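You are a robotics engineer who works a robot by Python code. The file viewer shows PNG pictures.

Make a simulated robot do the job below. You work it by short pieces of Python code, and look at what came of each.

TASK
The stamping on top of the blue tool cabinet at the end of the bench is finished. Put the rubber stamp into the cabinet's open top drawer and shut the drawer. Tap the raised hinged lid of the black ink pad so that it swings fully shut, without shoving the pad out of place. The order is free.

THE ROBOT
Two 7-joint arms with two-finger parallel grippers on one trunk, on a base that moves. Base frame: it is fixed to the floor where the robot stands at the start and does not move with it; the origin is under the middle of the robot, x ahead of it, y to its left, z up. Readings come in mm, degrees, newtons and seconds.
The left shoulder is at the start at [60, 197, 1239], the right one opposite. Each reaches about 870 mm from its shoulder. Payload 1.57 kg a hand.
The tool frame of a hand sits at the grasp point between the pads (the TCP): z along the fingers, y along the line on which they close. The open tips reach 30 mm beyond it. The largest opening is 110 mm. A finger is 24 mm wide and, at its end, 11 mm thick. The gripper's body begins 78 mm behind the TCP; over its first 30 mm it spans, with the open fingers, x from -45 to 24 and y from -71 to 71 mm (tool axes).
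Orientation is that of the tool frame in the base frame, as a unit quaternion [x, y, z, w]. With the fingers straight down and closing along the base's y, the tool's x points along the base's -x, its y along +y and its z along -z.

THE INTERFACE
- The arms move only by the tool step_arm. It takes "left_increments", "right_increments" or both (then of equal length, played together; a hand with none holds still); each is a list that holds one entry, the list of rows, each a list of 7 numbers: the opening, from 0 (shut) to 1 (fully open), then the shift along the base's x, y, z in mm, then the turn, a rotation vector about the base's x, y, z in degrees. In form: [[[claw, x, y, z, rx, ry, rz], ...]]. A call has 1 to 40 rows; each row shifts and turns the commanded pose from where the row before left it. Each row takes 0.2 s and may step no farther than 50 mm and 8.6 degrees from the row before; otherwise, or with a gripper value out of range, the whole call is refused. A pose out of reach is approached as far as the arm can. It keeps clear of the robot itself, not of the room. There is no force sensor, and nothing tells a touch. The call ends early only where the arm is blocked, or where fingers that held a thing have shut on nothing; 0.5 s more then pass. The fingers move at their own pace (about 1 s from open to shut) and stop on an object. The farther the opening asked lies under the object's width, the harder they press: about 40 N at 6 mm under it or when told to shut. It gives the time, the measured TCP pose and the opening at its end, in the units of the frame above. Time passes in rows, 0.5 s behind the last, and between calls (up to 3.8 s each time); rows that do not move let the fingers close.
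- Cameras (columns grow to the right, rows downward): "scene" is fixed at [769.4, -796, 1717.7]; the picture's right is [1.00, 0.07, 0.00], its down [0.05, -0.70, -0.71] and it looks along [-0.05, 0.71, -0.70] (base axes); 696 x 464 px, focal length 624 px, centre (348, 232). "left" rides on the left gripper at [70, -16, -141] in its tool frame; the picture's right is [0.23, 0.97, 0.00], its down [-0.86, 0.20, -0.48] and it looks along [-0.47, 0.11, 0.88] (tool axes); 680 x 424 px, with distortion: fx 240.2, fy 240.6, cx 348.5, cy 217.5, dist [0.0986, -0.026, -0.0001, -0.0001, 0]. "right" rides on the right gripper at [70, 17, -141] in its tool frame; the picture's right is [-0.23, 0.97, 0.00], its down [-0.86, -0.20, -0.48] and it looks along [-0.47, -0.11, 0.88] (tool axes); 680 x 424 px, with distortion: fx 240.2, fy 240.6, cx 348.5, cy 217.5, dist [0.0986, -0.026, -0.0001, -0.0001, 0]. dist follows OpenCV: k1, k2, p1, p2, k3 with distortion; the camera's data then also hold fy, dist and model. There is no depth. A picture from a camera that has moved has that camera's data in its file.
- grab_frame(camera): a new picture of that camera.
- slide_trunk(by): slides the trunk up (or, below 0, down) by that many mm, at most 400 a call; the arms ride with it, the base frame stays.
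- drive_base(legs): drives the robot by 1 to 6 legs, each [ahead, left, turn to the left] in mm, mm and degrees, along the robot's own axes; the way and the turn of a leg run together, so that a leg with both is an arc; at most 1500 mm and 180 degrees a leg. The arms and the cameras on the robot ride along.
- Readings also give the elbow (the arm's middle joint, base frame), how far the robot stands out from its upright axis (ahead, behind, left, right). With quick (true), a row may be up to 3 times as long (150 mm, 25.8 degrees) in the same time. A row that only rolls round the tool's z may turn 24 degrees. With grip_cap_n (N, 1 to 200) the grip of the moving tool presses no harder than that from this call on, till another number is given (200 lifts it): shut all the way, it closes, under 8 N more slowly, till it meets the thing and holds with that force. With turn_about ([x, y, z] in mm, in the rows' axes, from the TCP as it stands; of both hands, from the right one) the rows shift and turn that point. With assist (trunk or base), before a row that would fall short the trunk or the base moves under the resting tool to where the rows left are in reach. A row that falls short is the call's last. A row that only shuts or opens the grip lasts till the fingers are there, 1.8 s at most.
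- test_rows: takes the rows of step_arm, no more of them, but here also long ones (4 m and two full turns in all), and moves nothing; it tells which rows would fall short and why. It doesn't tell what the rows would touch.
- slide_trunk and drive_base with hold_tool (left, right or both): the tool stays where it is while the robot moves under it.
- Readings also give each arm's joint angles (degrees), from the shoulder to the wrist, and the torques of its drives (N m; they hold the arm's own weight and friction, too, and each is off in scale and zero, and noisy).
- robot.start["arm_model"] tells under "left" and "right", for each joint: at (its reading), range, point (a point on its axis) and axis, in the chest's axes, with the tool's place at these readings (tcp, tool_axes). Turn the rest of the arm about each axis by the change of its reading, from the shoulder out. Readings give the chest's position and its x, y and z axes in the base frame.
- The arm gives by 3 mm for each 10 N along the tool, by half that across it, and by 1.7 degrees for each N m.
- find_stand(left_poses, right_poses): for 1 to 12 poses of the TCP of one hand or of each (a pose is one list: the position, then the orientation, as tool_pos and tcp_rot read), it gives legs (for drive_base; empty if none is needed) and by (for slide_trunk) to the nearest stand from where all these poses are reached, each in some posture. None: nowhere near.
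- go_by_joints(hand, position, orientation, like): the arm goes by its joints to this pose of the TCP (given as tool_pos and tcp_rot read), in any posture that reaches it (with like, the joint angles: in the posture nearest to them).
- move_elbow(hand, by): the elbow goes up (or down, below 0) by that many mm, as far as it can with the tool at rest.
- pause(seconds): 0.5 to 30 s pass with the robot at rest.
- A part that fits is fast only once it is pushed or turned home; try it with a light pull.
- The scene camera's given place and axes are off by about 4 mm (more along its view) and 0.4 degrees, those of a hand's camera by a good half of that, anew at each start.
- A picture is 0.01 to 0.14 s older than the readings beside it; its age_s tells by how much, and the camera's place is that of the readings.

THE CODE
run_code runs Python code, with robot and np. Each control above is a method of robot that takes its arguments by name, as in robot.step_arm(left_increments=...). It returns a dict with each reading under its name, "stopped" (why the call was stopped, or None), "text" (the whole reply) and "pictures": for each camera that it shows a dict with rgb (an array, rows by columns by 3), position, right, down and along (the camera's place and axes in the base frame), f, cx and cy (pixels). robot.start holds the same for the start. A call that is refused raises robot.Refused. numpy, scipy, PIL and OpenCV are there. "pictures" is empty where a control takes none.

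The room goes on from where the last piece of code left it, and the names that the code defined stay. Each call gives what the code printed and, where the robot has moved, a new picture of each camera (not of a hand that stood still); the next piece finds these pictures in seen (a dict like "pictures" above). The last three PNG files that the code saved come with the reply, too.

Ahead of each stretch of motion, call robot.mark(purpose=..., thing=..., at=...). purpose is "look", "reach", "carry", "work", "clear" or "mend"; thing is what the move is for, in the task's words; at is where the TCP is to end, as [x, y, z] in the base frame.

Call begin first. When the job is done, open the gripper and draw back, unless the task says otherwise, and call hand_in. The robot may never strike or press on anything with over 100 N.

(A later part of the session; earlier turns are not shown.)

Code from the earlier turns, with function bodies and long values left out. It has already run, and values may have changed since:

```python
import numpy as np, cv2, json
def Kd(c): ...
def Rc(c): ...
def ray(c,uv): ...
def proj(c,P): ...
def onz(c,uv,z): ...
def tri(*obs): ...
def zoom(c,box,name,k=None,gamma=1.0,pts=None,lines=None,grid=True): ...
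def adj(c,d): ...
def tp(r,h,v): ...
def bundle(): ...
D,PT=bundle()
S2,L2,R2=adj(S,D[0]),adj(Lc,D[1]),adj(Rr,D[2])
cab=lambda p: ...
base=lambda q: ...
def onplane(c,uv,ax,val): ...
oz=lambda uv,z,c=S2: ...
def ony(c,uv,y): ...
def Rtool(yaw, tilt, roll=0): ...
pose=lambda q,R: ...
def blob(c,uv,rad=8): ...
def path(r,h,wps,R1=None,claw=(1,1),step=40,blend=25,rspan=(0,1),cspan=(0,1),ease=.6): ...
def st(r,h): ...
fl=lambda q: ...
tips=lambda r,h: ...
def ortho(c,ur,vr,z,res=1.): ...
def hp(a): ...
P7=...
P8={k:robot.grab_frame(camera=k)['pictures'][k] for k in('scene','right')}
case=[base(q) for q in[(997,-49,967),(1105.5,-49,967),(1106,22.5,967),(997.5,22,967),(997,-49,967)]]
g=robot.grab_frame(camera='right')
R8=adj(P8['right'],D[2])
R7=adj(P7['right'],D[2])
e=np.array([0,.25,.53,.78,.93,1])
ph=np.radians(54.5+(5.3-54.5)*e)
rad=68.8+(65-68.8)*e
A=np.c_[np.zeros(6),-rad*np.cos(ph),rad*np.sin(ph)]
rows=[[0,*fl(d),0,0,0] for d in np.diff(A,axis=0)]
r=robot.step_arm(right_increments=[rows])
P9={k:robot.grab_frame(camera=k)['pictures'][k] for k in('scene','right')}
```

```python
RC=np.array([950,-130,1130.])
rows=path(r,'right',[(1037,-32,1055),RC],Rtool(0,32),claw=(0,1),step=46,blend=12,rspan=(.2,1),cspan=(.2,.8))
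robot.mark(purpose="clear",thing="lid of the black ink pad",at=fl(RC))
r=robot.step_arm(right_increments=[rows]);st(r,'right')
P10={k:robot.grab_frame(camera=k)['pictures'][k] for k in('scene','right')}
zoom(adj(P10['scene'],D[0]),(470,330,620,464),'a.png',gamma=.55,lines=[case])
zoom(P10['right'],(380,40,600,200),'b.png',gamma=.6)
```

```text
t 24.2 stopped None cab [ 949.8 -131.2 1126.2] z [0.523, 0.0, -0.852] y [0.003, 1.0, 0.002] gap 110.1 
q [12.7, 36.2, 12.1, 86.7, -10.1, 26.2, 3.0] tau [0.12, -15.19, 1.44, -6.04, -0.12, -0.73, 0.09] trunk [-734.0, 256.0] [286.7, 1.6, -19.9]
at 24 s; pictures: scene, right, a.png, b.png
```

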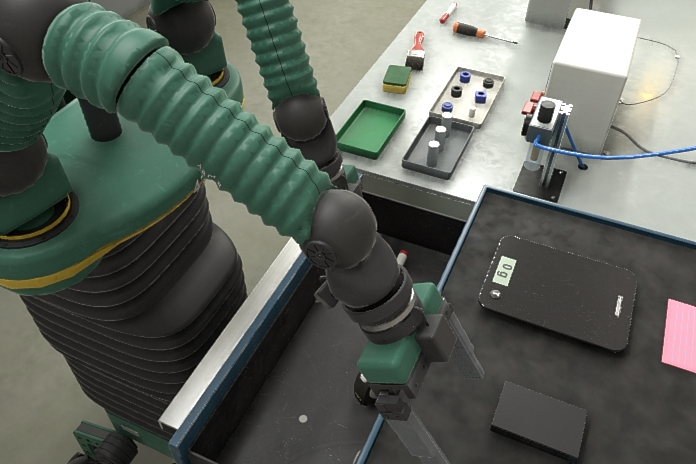

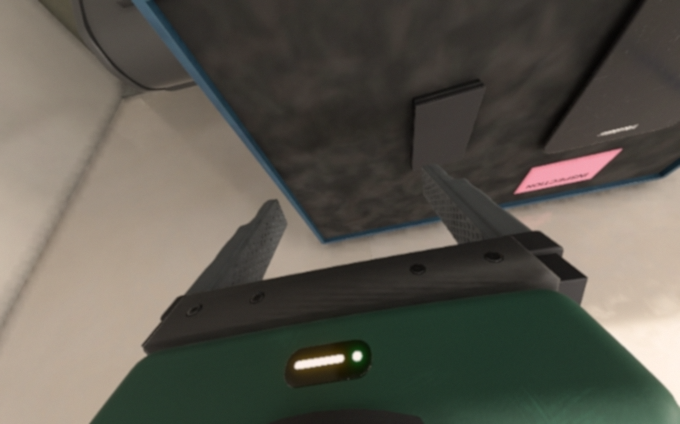

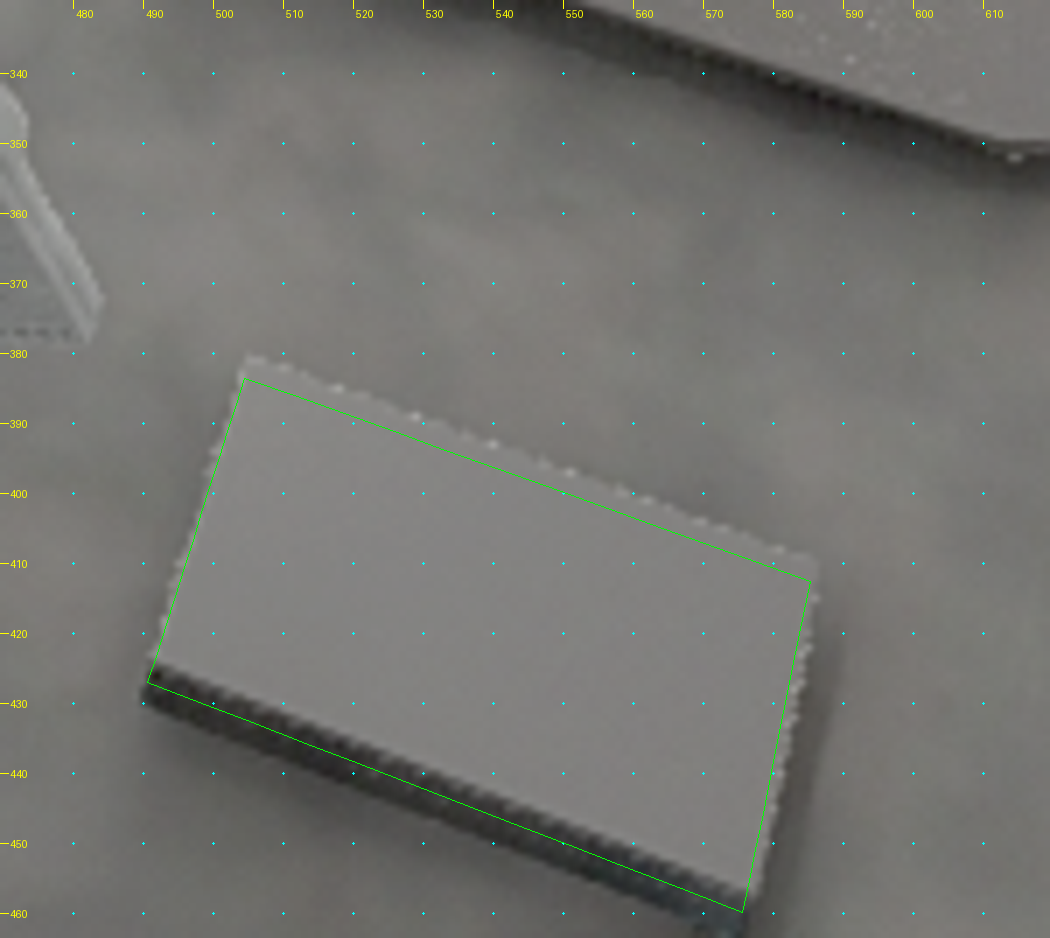

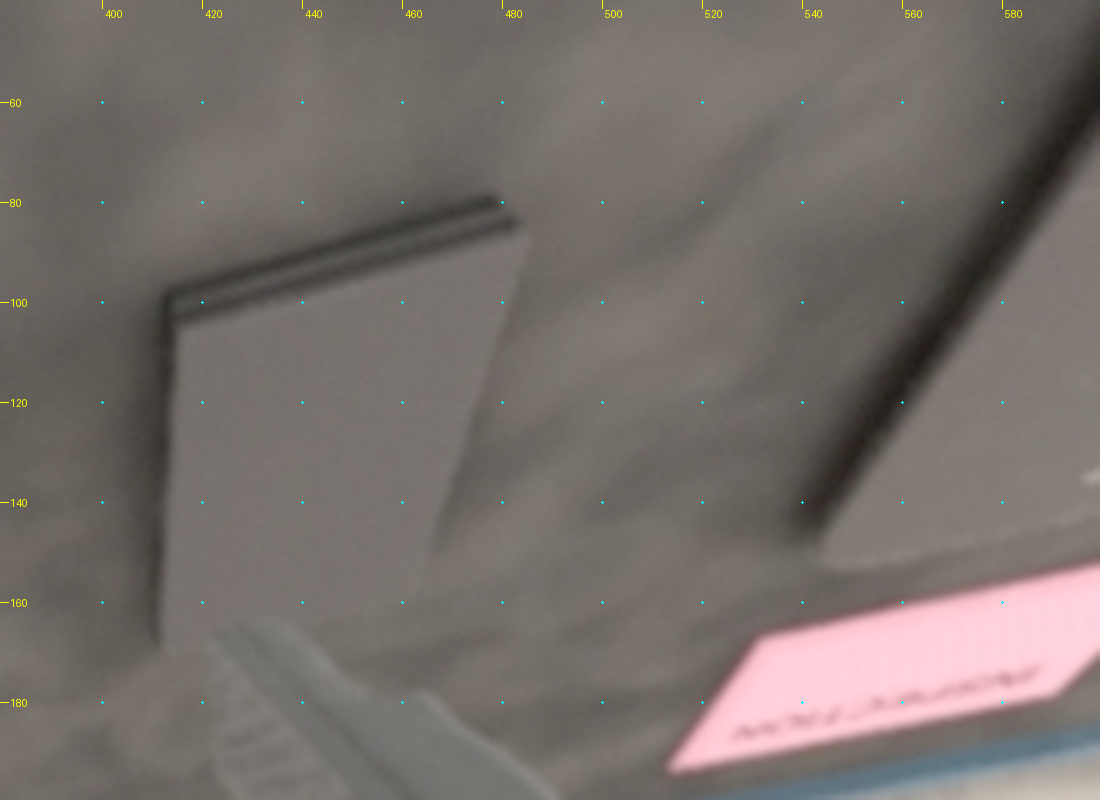

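```python
robot.mark(purpose="reach",thing="open top drawer",at=fl((535,140,1005)))
r=robot.drive_base(legs=[[-180,0,0]]);st(r,'left')
r11=r;P11={k:robot.grab_frame(camera=k)['pictures'][k] for k in('scene','left','right')}
L11=adj(P11['left'],D[1])
hl=lambda u,z:[base((u,-203,z)),base((u,90,z)),base((u,378,z))]
zoom(L11,(0,0,680,300),'a.png',k=2,gamma=.8,lines=[hl(574,926),hl(574,903),hl(608.7,928.4),hl(623,928.4),hl(858,931)])
RP=Rtool(0,30)
rows=path(r,'left',[(530,125,934),(600,125,934)],RP,claw=(.55,0),step=30,blend=6,rspan=(0,.45),cspan=(0,.2))
t=robot.test_rows(left_increments=[rows+[[0,*base((210,0,0)),0,0,0]]]);print(len(rows),t['text'])
```

```text
t 27.1 stopped None cab [ 533.2  139.  1006.5] z [0.309, -0.005, -0.951] y [0.003, 1.0, -0.004] gap 60.9 
q [-23.5, 27.5, 4.3, 125.9, -44.5, 14.2, 69.2] tau [-0.43, -11.19, 0.06, -3.88, -0.02, -0.21, 0.03] trunk [-735.0, 255.0] [121.2, 64.4, -19.8]
7 every row is in reach
at 27 s; pictures: scene, right, left, a.png
```

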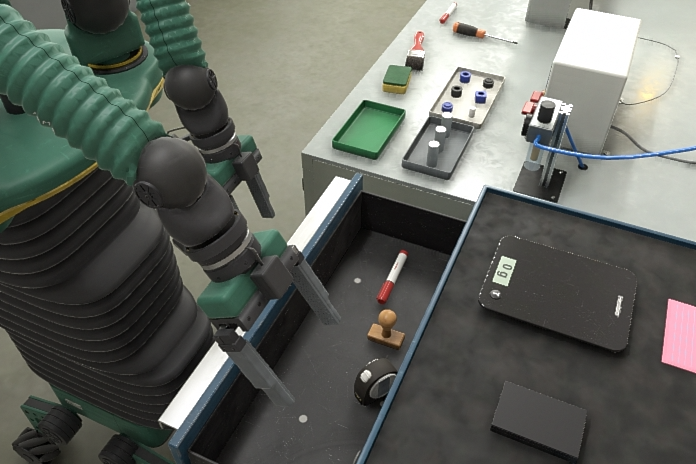

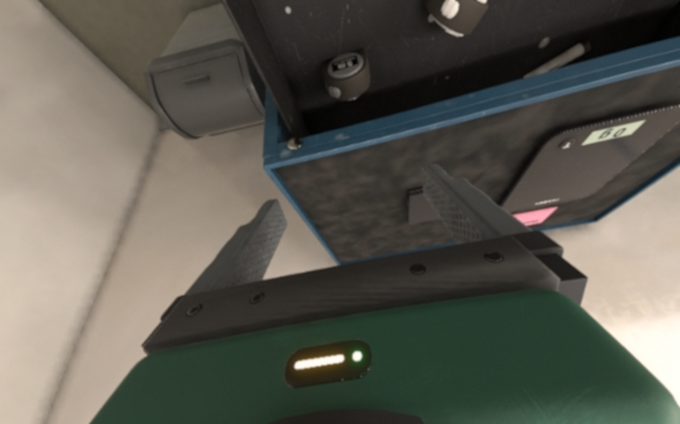

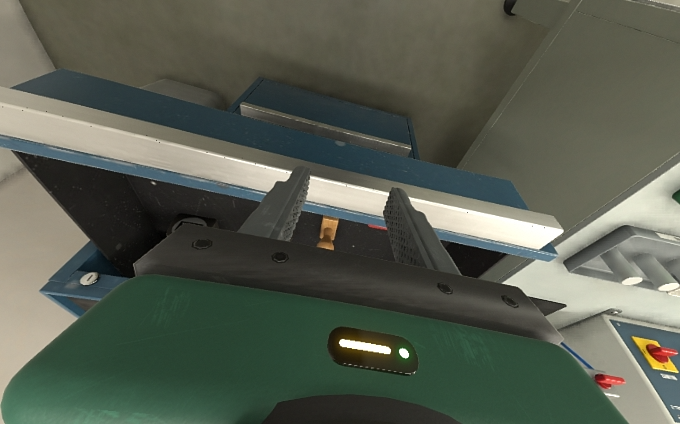

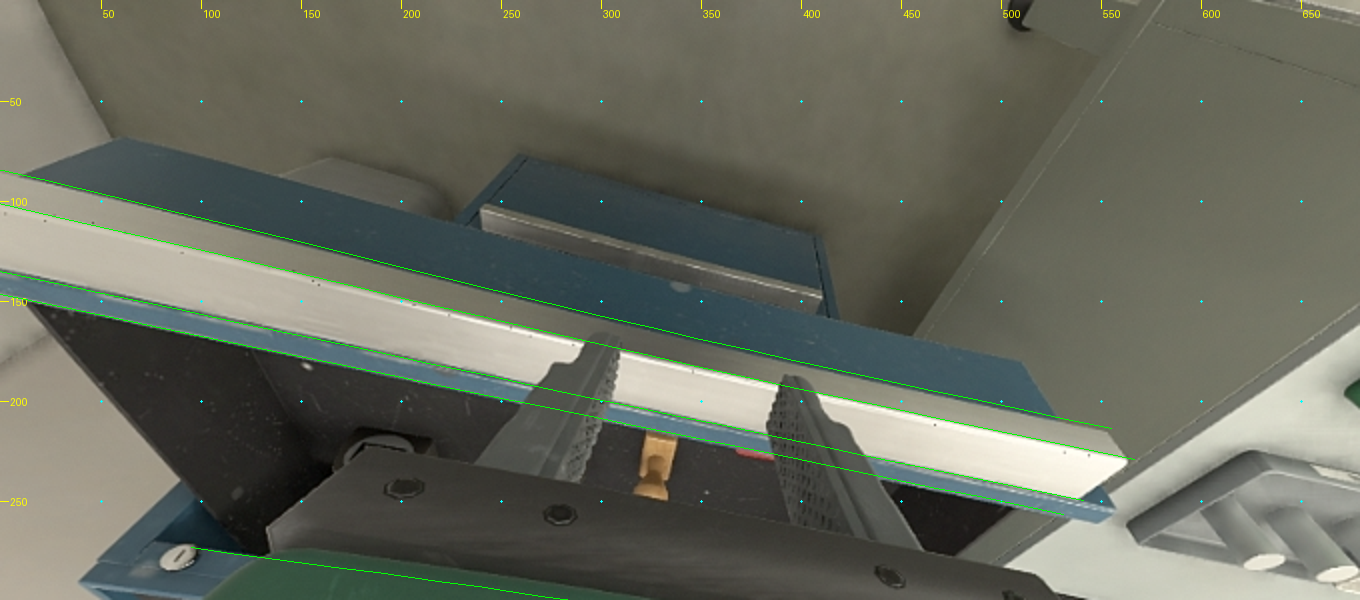

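```python
rows=path(r,'left',[(531,122,935.5),(543,120,935.5)],RP,claw=(.55,0),step=24,blend=5,rspan=(0,.8),cspan=(0,.3))
du=[10,14,20,25,27,27,27,27,24,18,11,5];print(543+sum(du))
rows+=[[0,*fl((d,0,0)),0,0,0] for d in du]
robot.mark(purpose="work",thing="open top drawer",at=fl((797,120,935.5)))
r=robot.step_arm(left_increments=[rows]);st(r,'left')
r12=r;P12={k:robot.grab_frame(camera=k)['pictures'][k] for k in('scene','left','right')}
zoom(P12['scene'],(400,170,520,310),'a.png',gamma=.7,lines=[hl(574+229,926),hl(623+229,928.4)])
zoom(P12['right'],(240,50,420,190),'b.png',gamma=.7)
zoom(P12['left'],(0,0,680,424),'c.png',k=2,gamma=.8,grid=False)
```

```text
778
t 31.8 stopped None cab [778.8 123.2 933.4] z [0.493, -0.002, -0.87] y [0.0, 1.0, -0.002] gap 0.1 
q [-5.9, 66.6, 23.0, 71.7, -67.4, 28.0, 67.4] tau [0.73, -19.68, 1.41, -7.29, -0.85, -0.5, 0.06] trunk [-735.0, 255.0] [121.3, 64.4, -19.8]
at 32 s; pictures: scene, left, a.png, b.png, c.png
```

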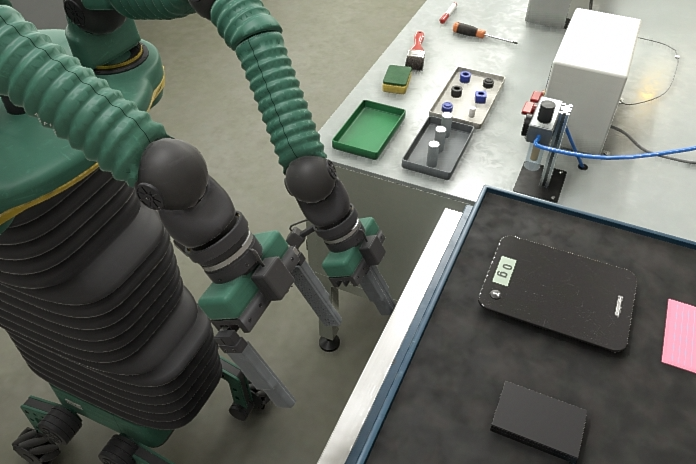

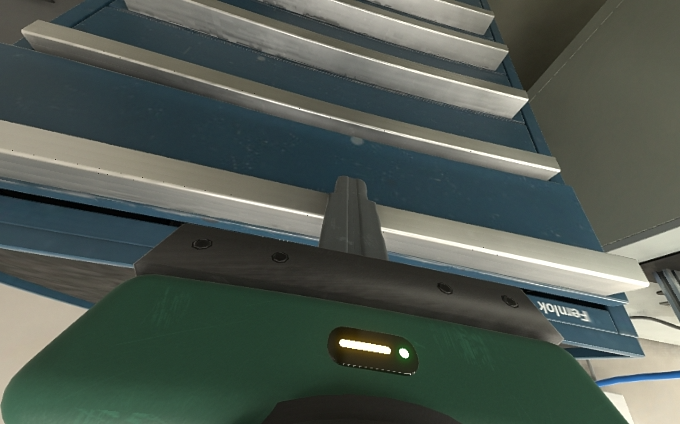

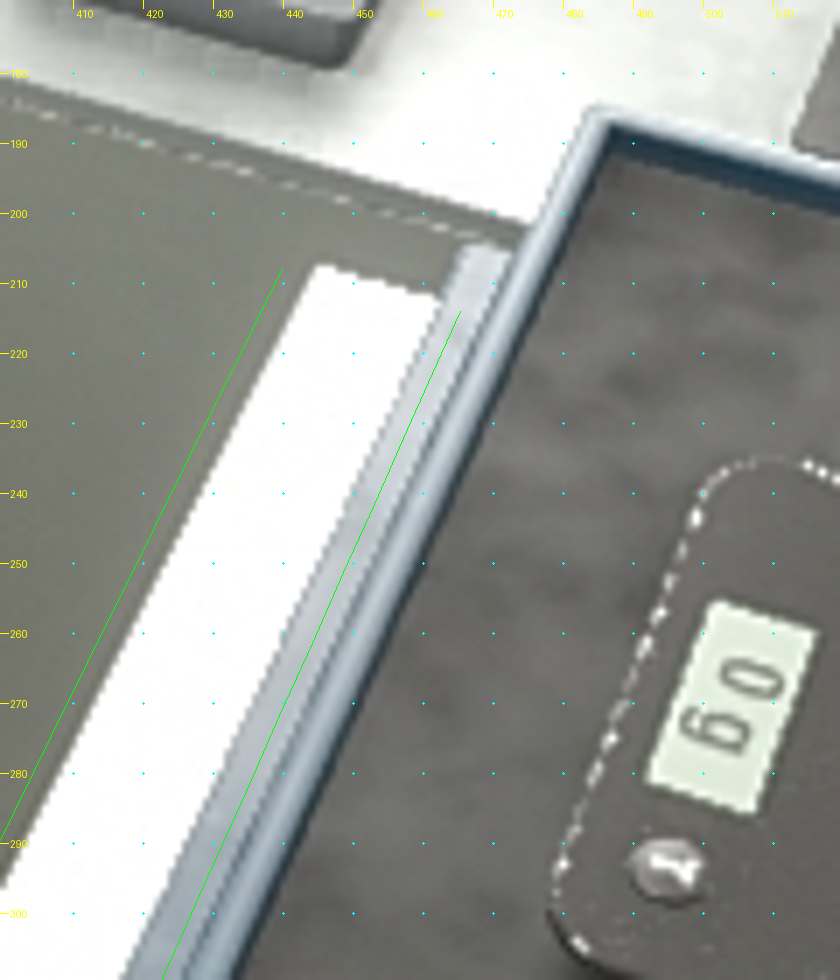

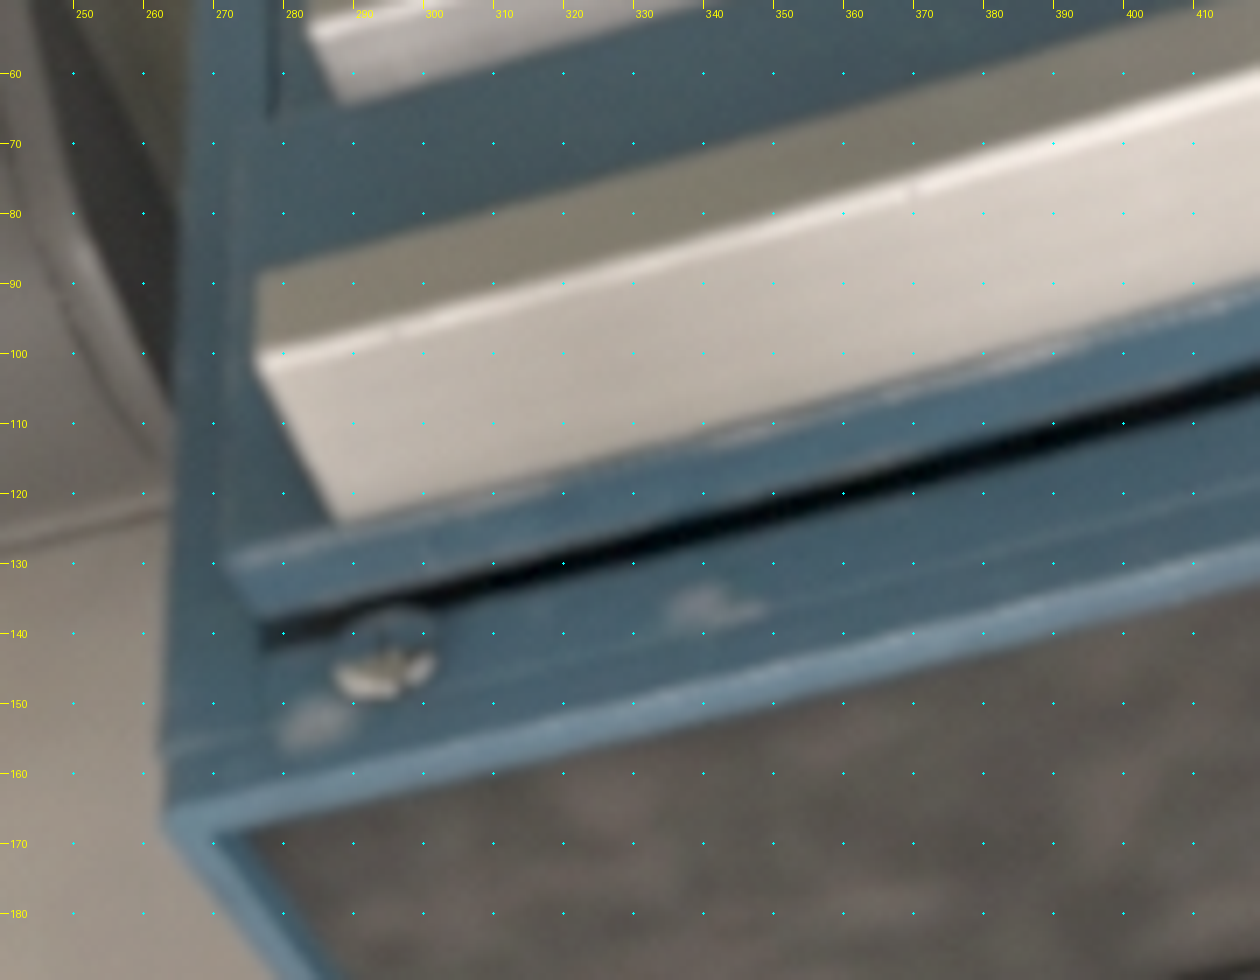

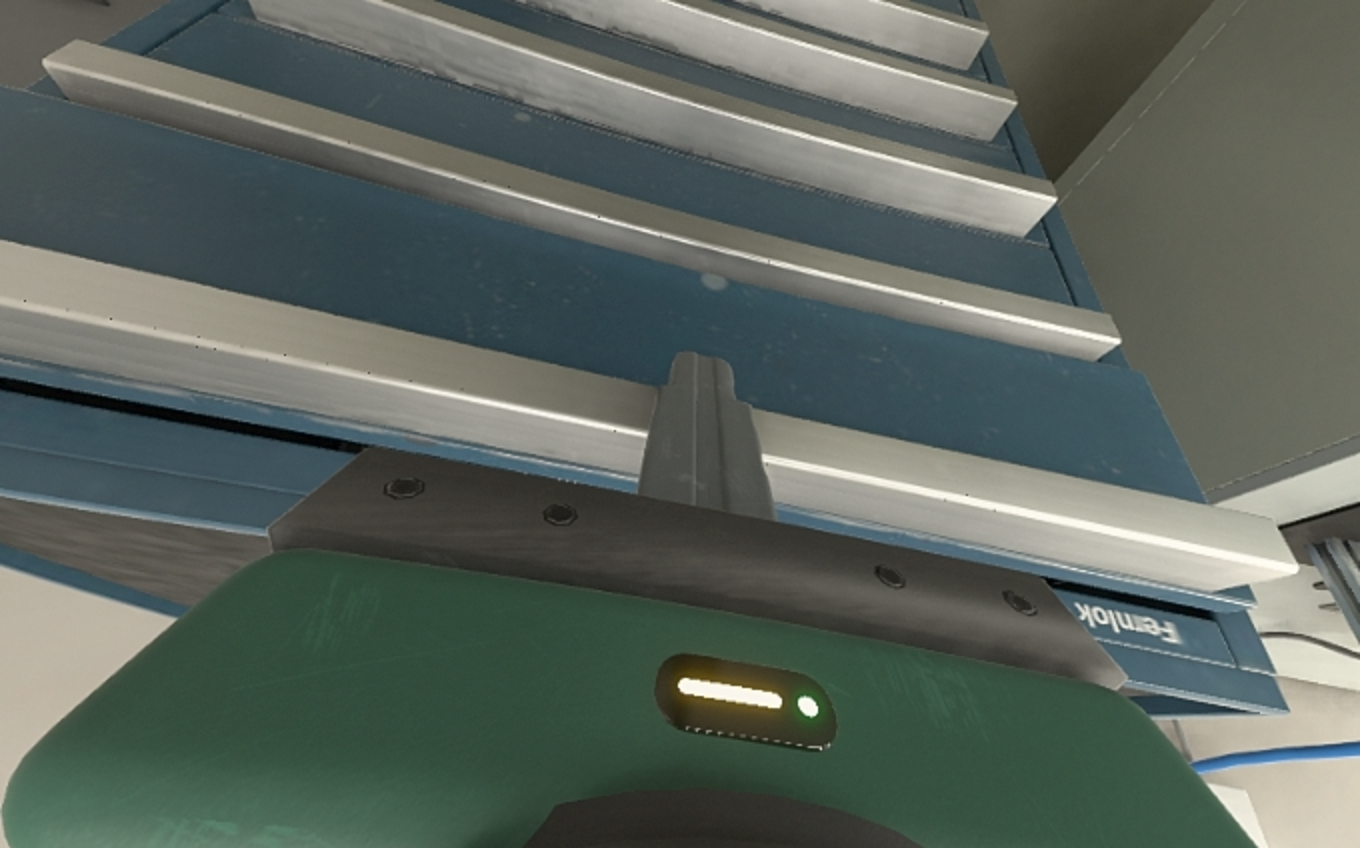

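```python
L12=adj(P12['left'],D[1]);R12=adj(P12['right'],D[2])
print('scene',oz((444.3,206.8),926.2),oz((465.5,204),928.4),'rim outer',oz((483,184.3),968))
for v in(376,380,384):print([onplane(L12,uv,1,v) for uv in[(649,285),(560,170),(528.5,99),(508.5,51)]])
print(onplane(L12,(21,31),1,-202))
print([oz(uv,928.4,R12) for uv in[(350,111.2),(350,119.3)]],oz((350,123.2),931.5,R12),oz((350,144),968,R12))
```

```text
scene [801.1 377.9 926.2] [835.7 399.3 928.4] rim outer [857.5 420.6 968. ]
[array([803.4, 376. , 926.2]), array([824.9, 376. , 779.5]), array([824.7, 376. , 634.1]), array([824.5, 376. , 489.3])]
[array([805.8, 380. , 924.8]), array([827.5, 380. , 775.9]), array([827.3, 380. , 628.4]), array([827.2, 380. , 481.4])]
[array([808.1, 384. , 923.4]), array([830.2, 384. , 772.3]), array([830. , 384. , 622.7]), array([829.8, 384. , 473.6])]
[ 825.3 -202.   779.4]
[array([ 842.3, -118.2,  928.4]), array([ 854.2, -120.5,  928.4])] [ 857.7 -121.6  931.5] [ 859.3 -126.6  968. ]
at 32 s; pictures: none, as the robot has not moved
```

```python
robot.mark(purpose="work",thing="open top drawer",at=fl((802,122,934)))
r=robot.step_arm(left_increments=[[[0,*fl((d,0,0)),0,0,0] for d in(9,8,4.5,2.5)]]);st(r,'left')
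r13=r;P13={k:robot.grab_frame(camera=k)['pictures'][k] for k in('scene','left','right')}
zoom(P13['scene'],(400,170,520,310),'a.png',gamma=.7)
zoom(P13['right'],(240,50,420,190),'b.png',gamma=.7)
zoom(P13['left'],(0,0,680,424),'c.png',k=2,gamma=.8,grid=False)
```

```text
t 32.9 stopped None cab [800.1 124.1 934.3] z [0.491, 0.002, -0.871] y [-0.003, 1.0, 0.001] gap 0.1 
q [-5.1, 71.0, 26.2, 63.1, -64.1, 31.7, 59.6] tau [0.76, -21.98, 2.53, -8.73, -1.1, -1.57, 0.03] trunk [-735.0, 255.0] [121.2, 64.5, -19.8]
at 33 s; pictures: scene, left, a.png, b.png, c.png
```

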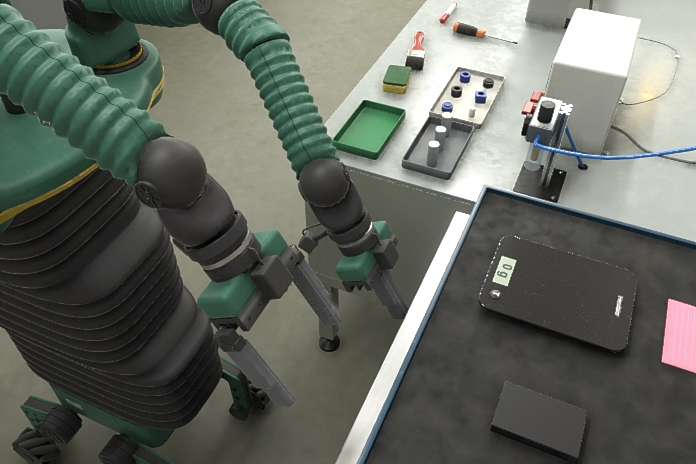

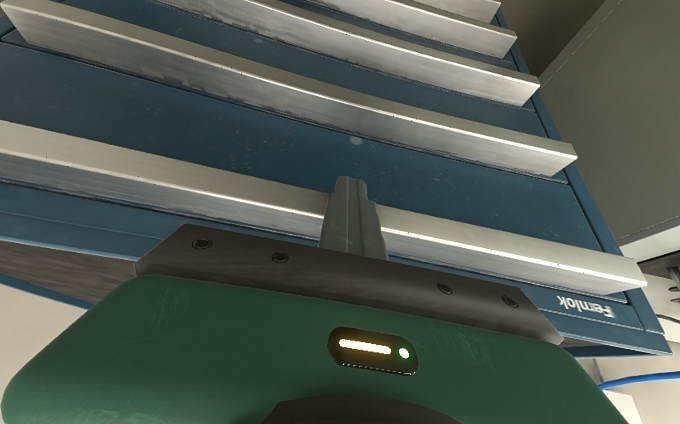

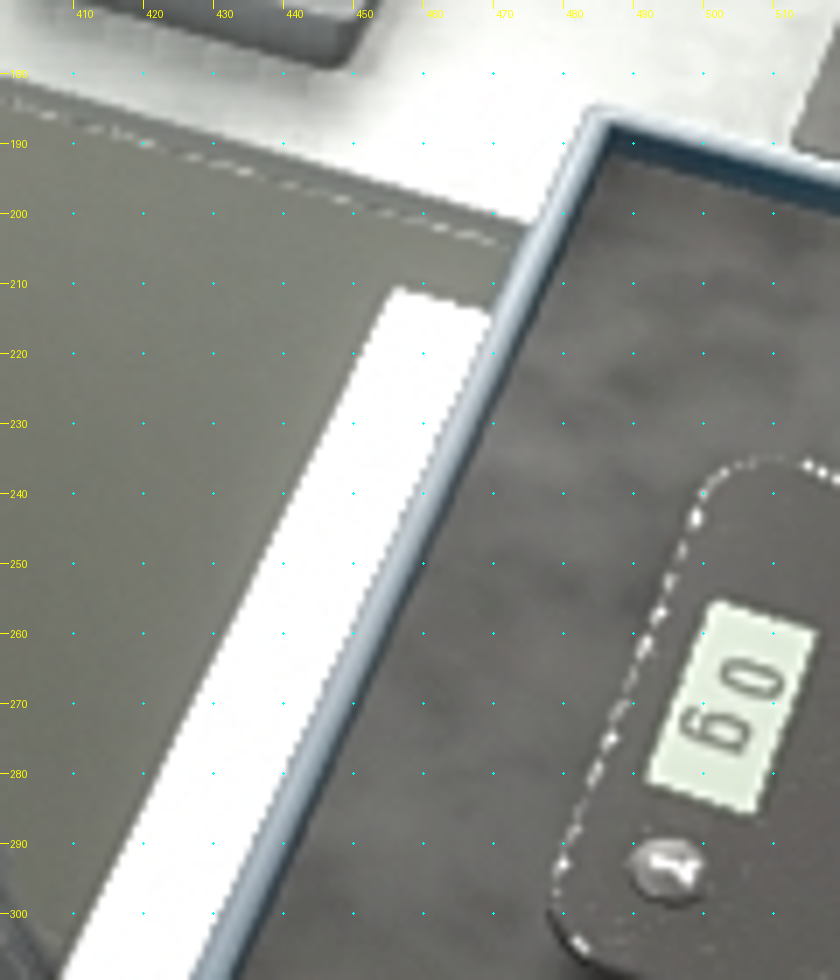

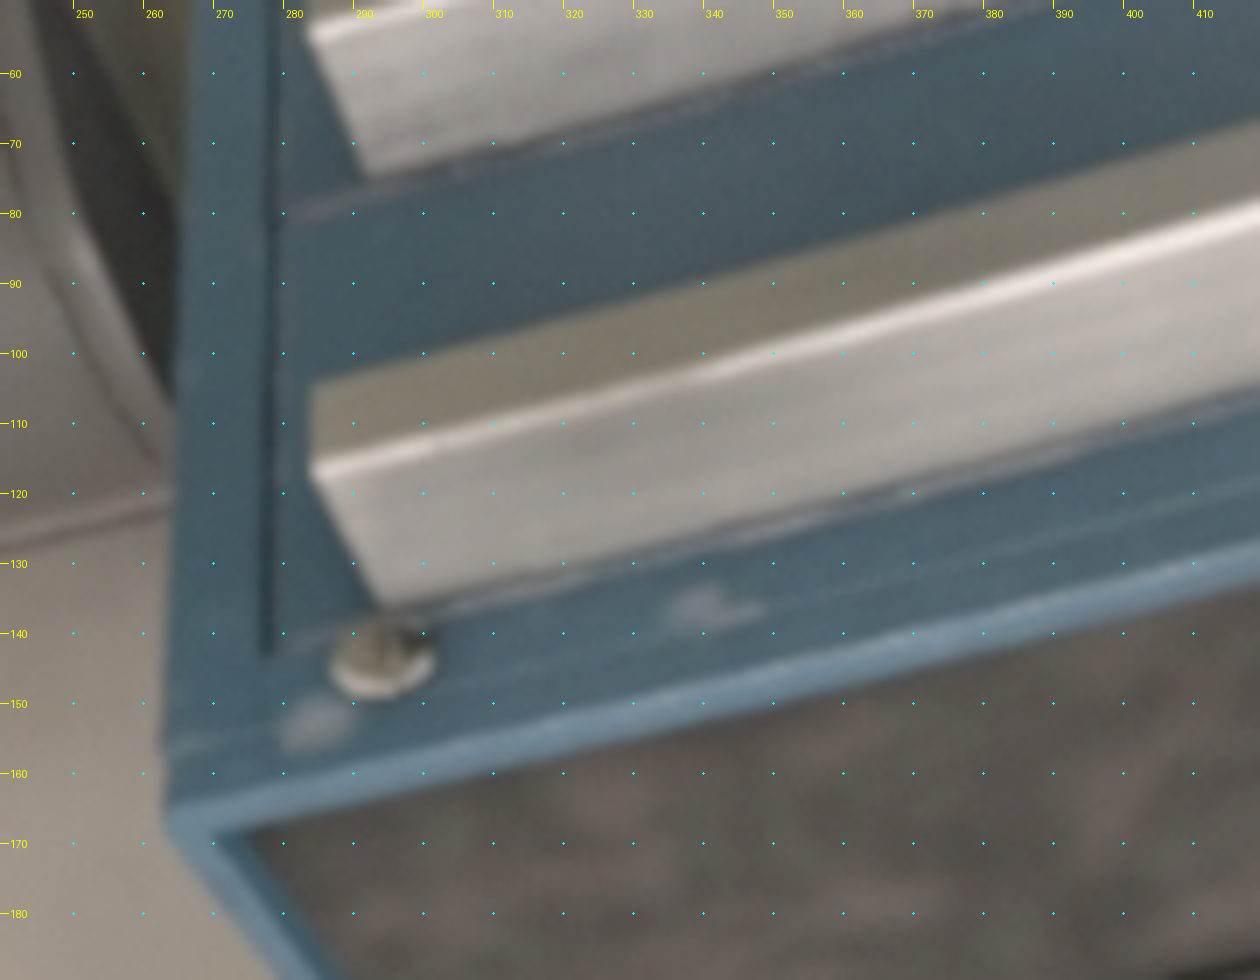

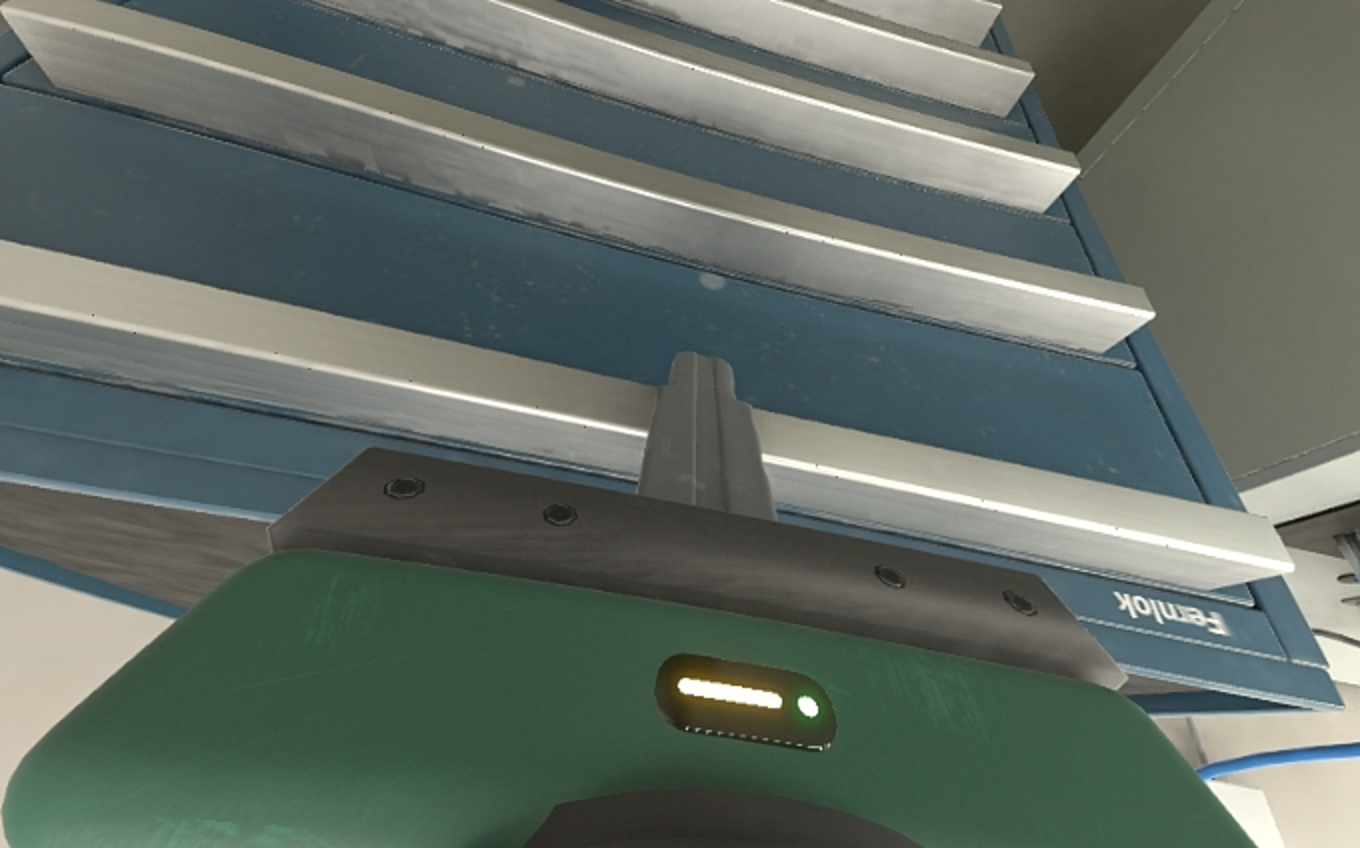

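```python
L13=adj(P13['left'],D[1])
h=[onplane(L13,uv,1,377) for uv in[(647,284),(577.3,157),(540.3,86),(517,37)]];print(h,oz((456,210.2),926.2))
if abs(h[0][0]-h[1][0])<1.5:
    LC=np.array([690,160,1030.])
    robot.mark(purpose="clear",thing="top drawer",at=fl(LC))
    r=robot.step_arm(left_increments=[path(r,'left',[(765,126,945),LC],RP,claw=(0,1),step=42,blend=12,cspan=(.2,.8))]);st(r,'left')
    P14={k:robot.grab_frame(camera=k)['pictures'][k] for k in('scene','right')}
    zoom(P14['scene'],(400,170,520,310),'a.png',gamma=.7)
    zoom(P14['right'],(240,50,420,190),'b.png',gamma=.7)
    zoom(adj(P14['scene'],D[0]),(470,330,620,464),'c.png',gamma=.55,lines=[case])
```

```text
[array([826.4, 377. , 927. ]), array([825.9, 377. , 781. ]), array([826. , 377. , 637.5]), array([825. , 377. , 489.8])] [824.  377.8 926.2]
t 34.4 stopped None cab [ 692.1  159.3 1030. ] z [0.513, -0.003, -0.858] y [0.001, 1.0, -0.002] gap 109.5 
q [-3.0, 39.7, 20.1, 103.9, -72.5, 21.3, 80.9] tau [-0.13, -14.45, 2.46, -4.64, -0.24, -0.14, 0.04] trunk [-735.0, 255.0] [121.2, 64.4, -19.8]
at 34 s; pictures: scene, left, a.png, b.png, c.png
```

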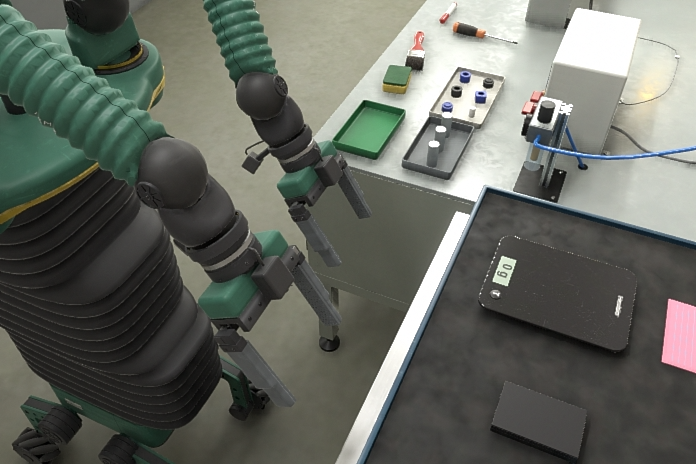

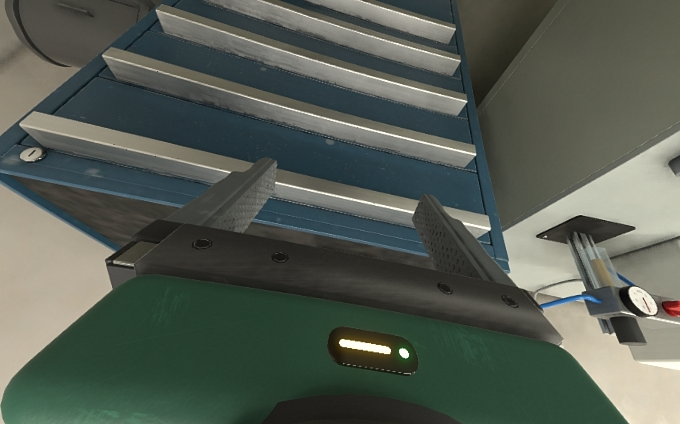

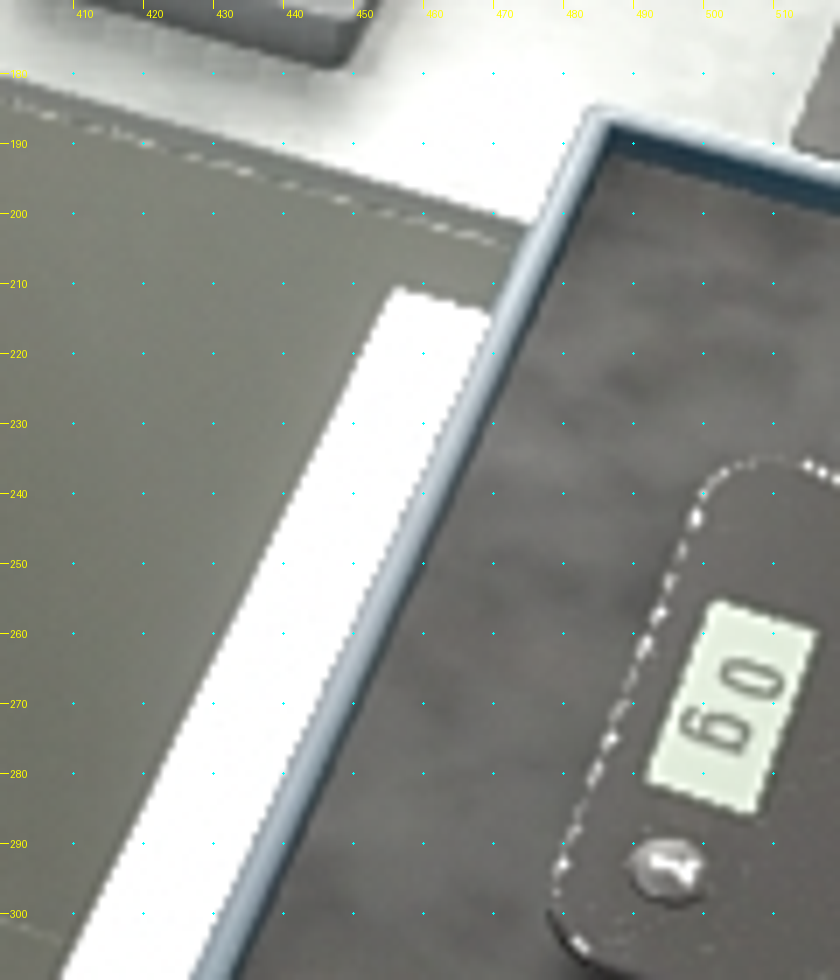

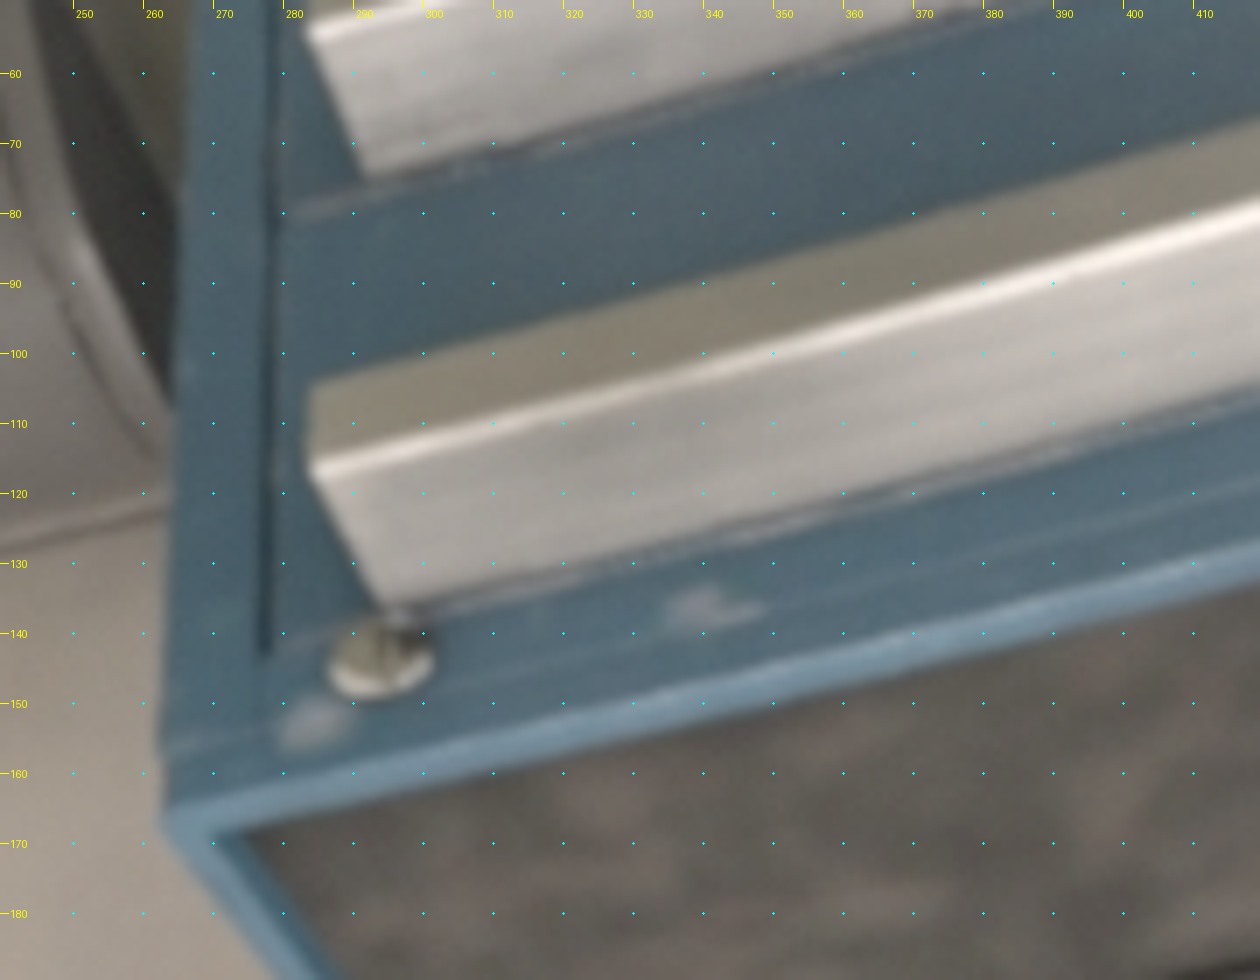

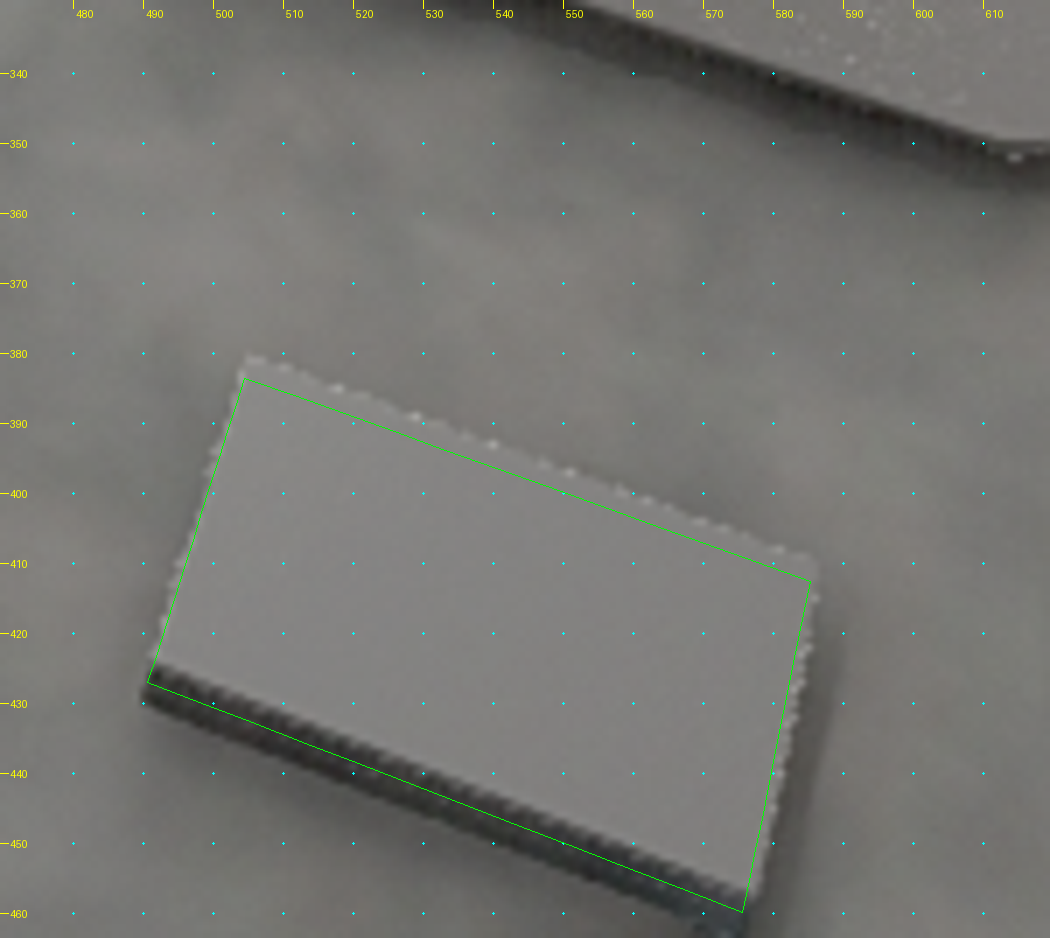

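Request:
hand_in()

```text
Handed in.
```

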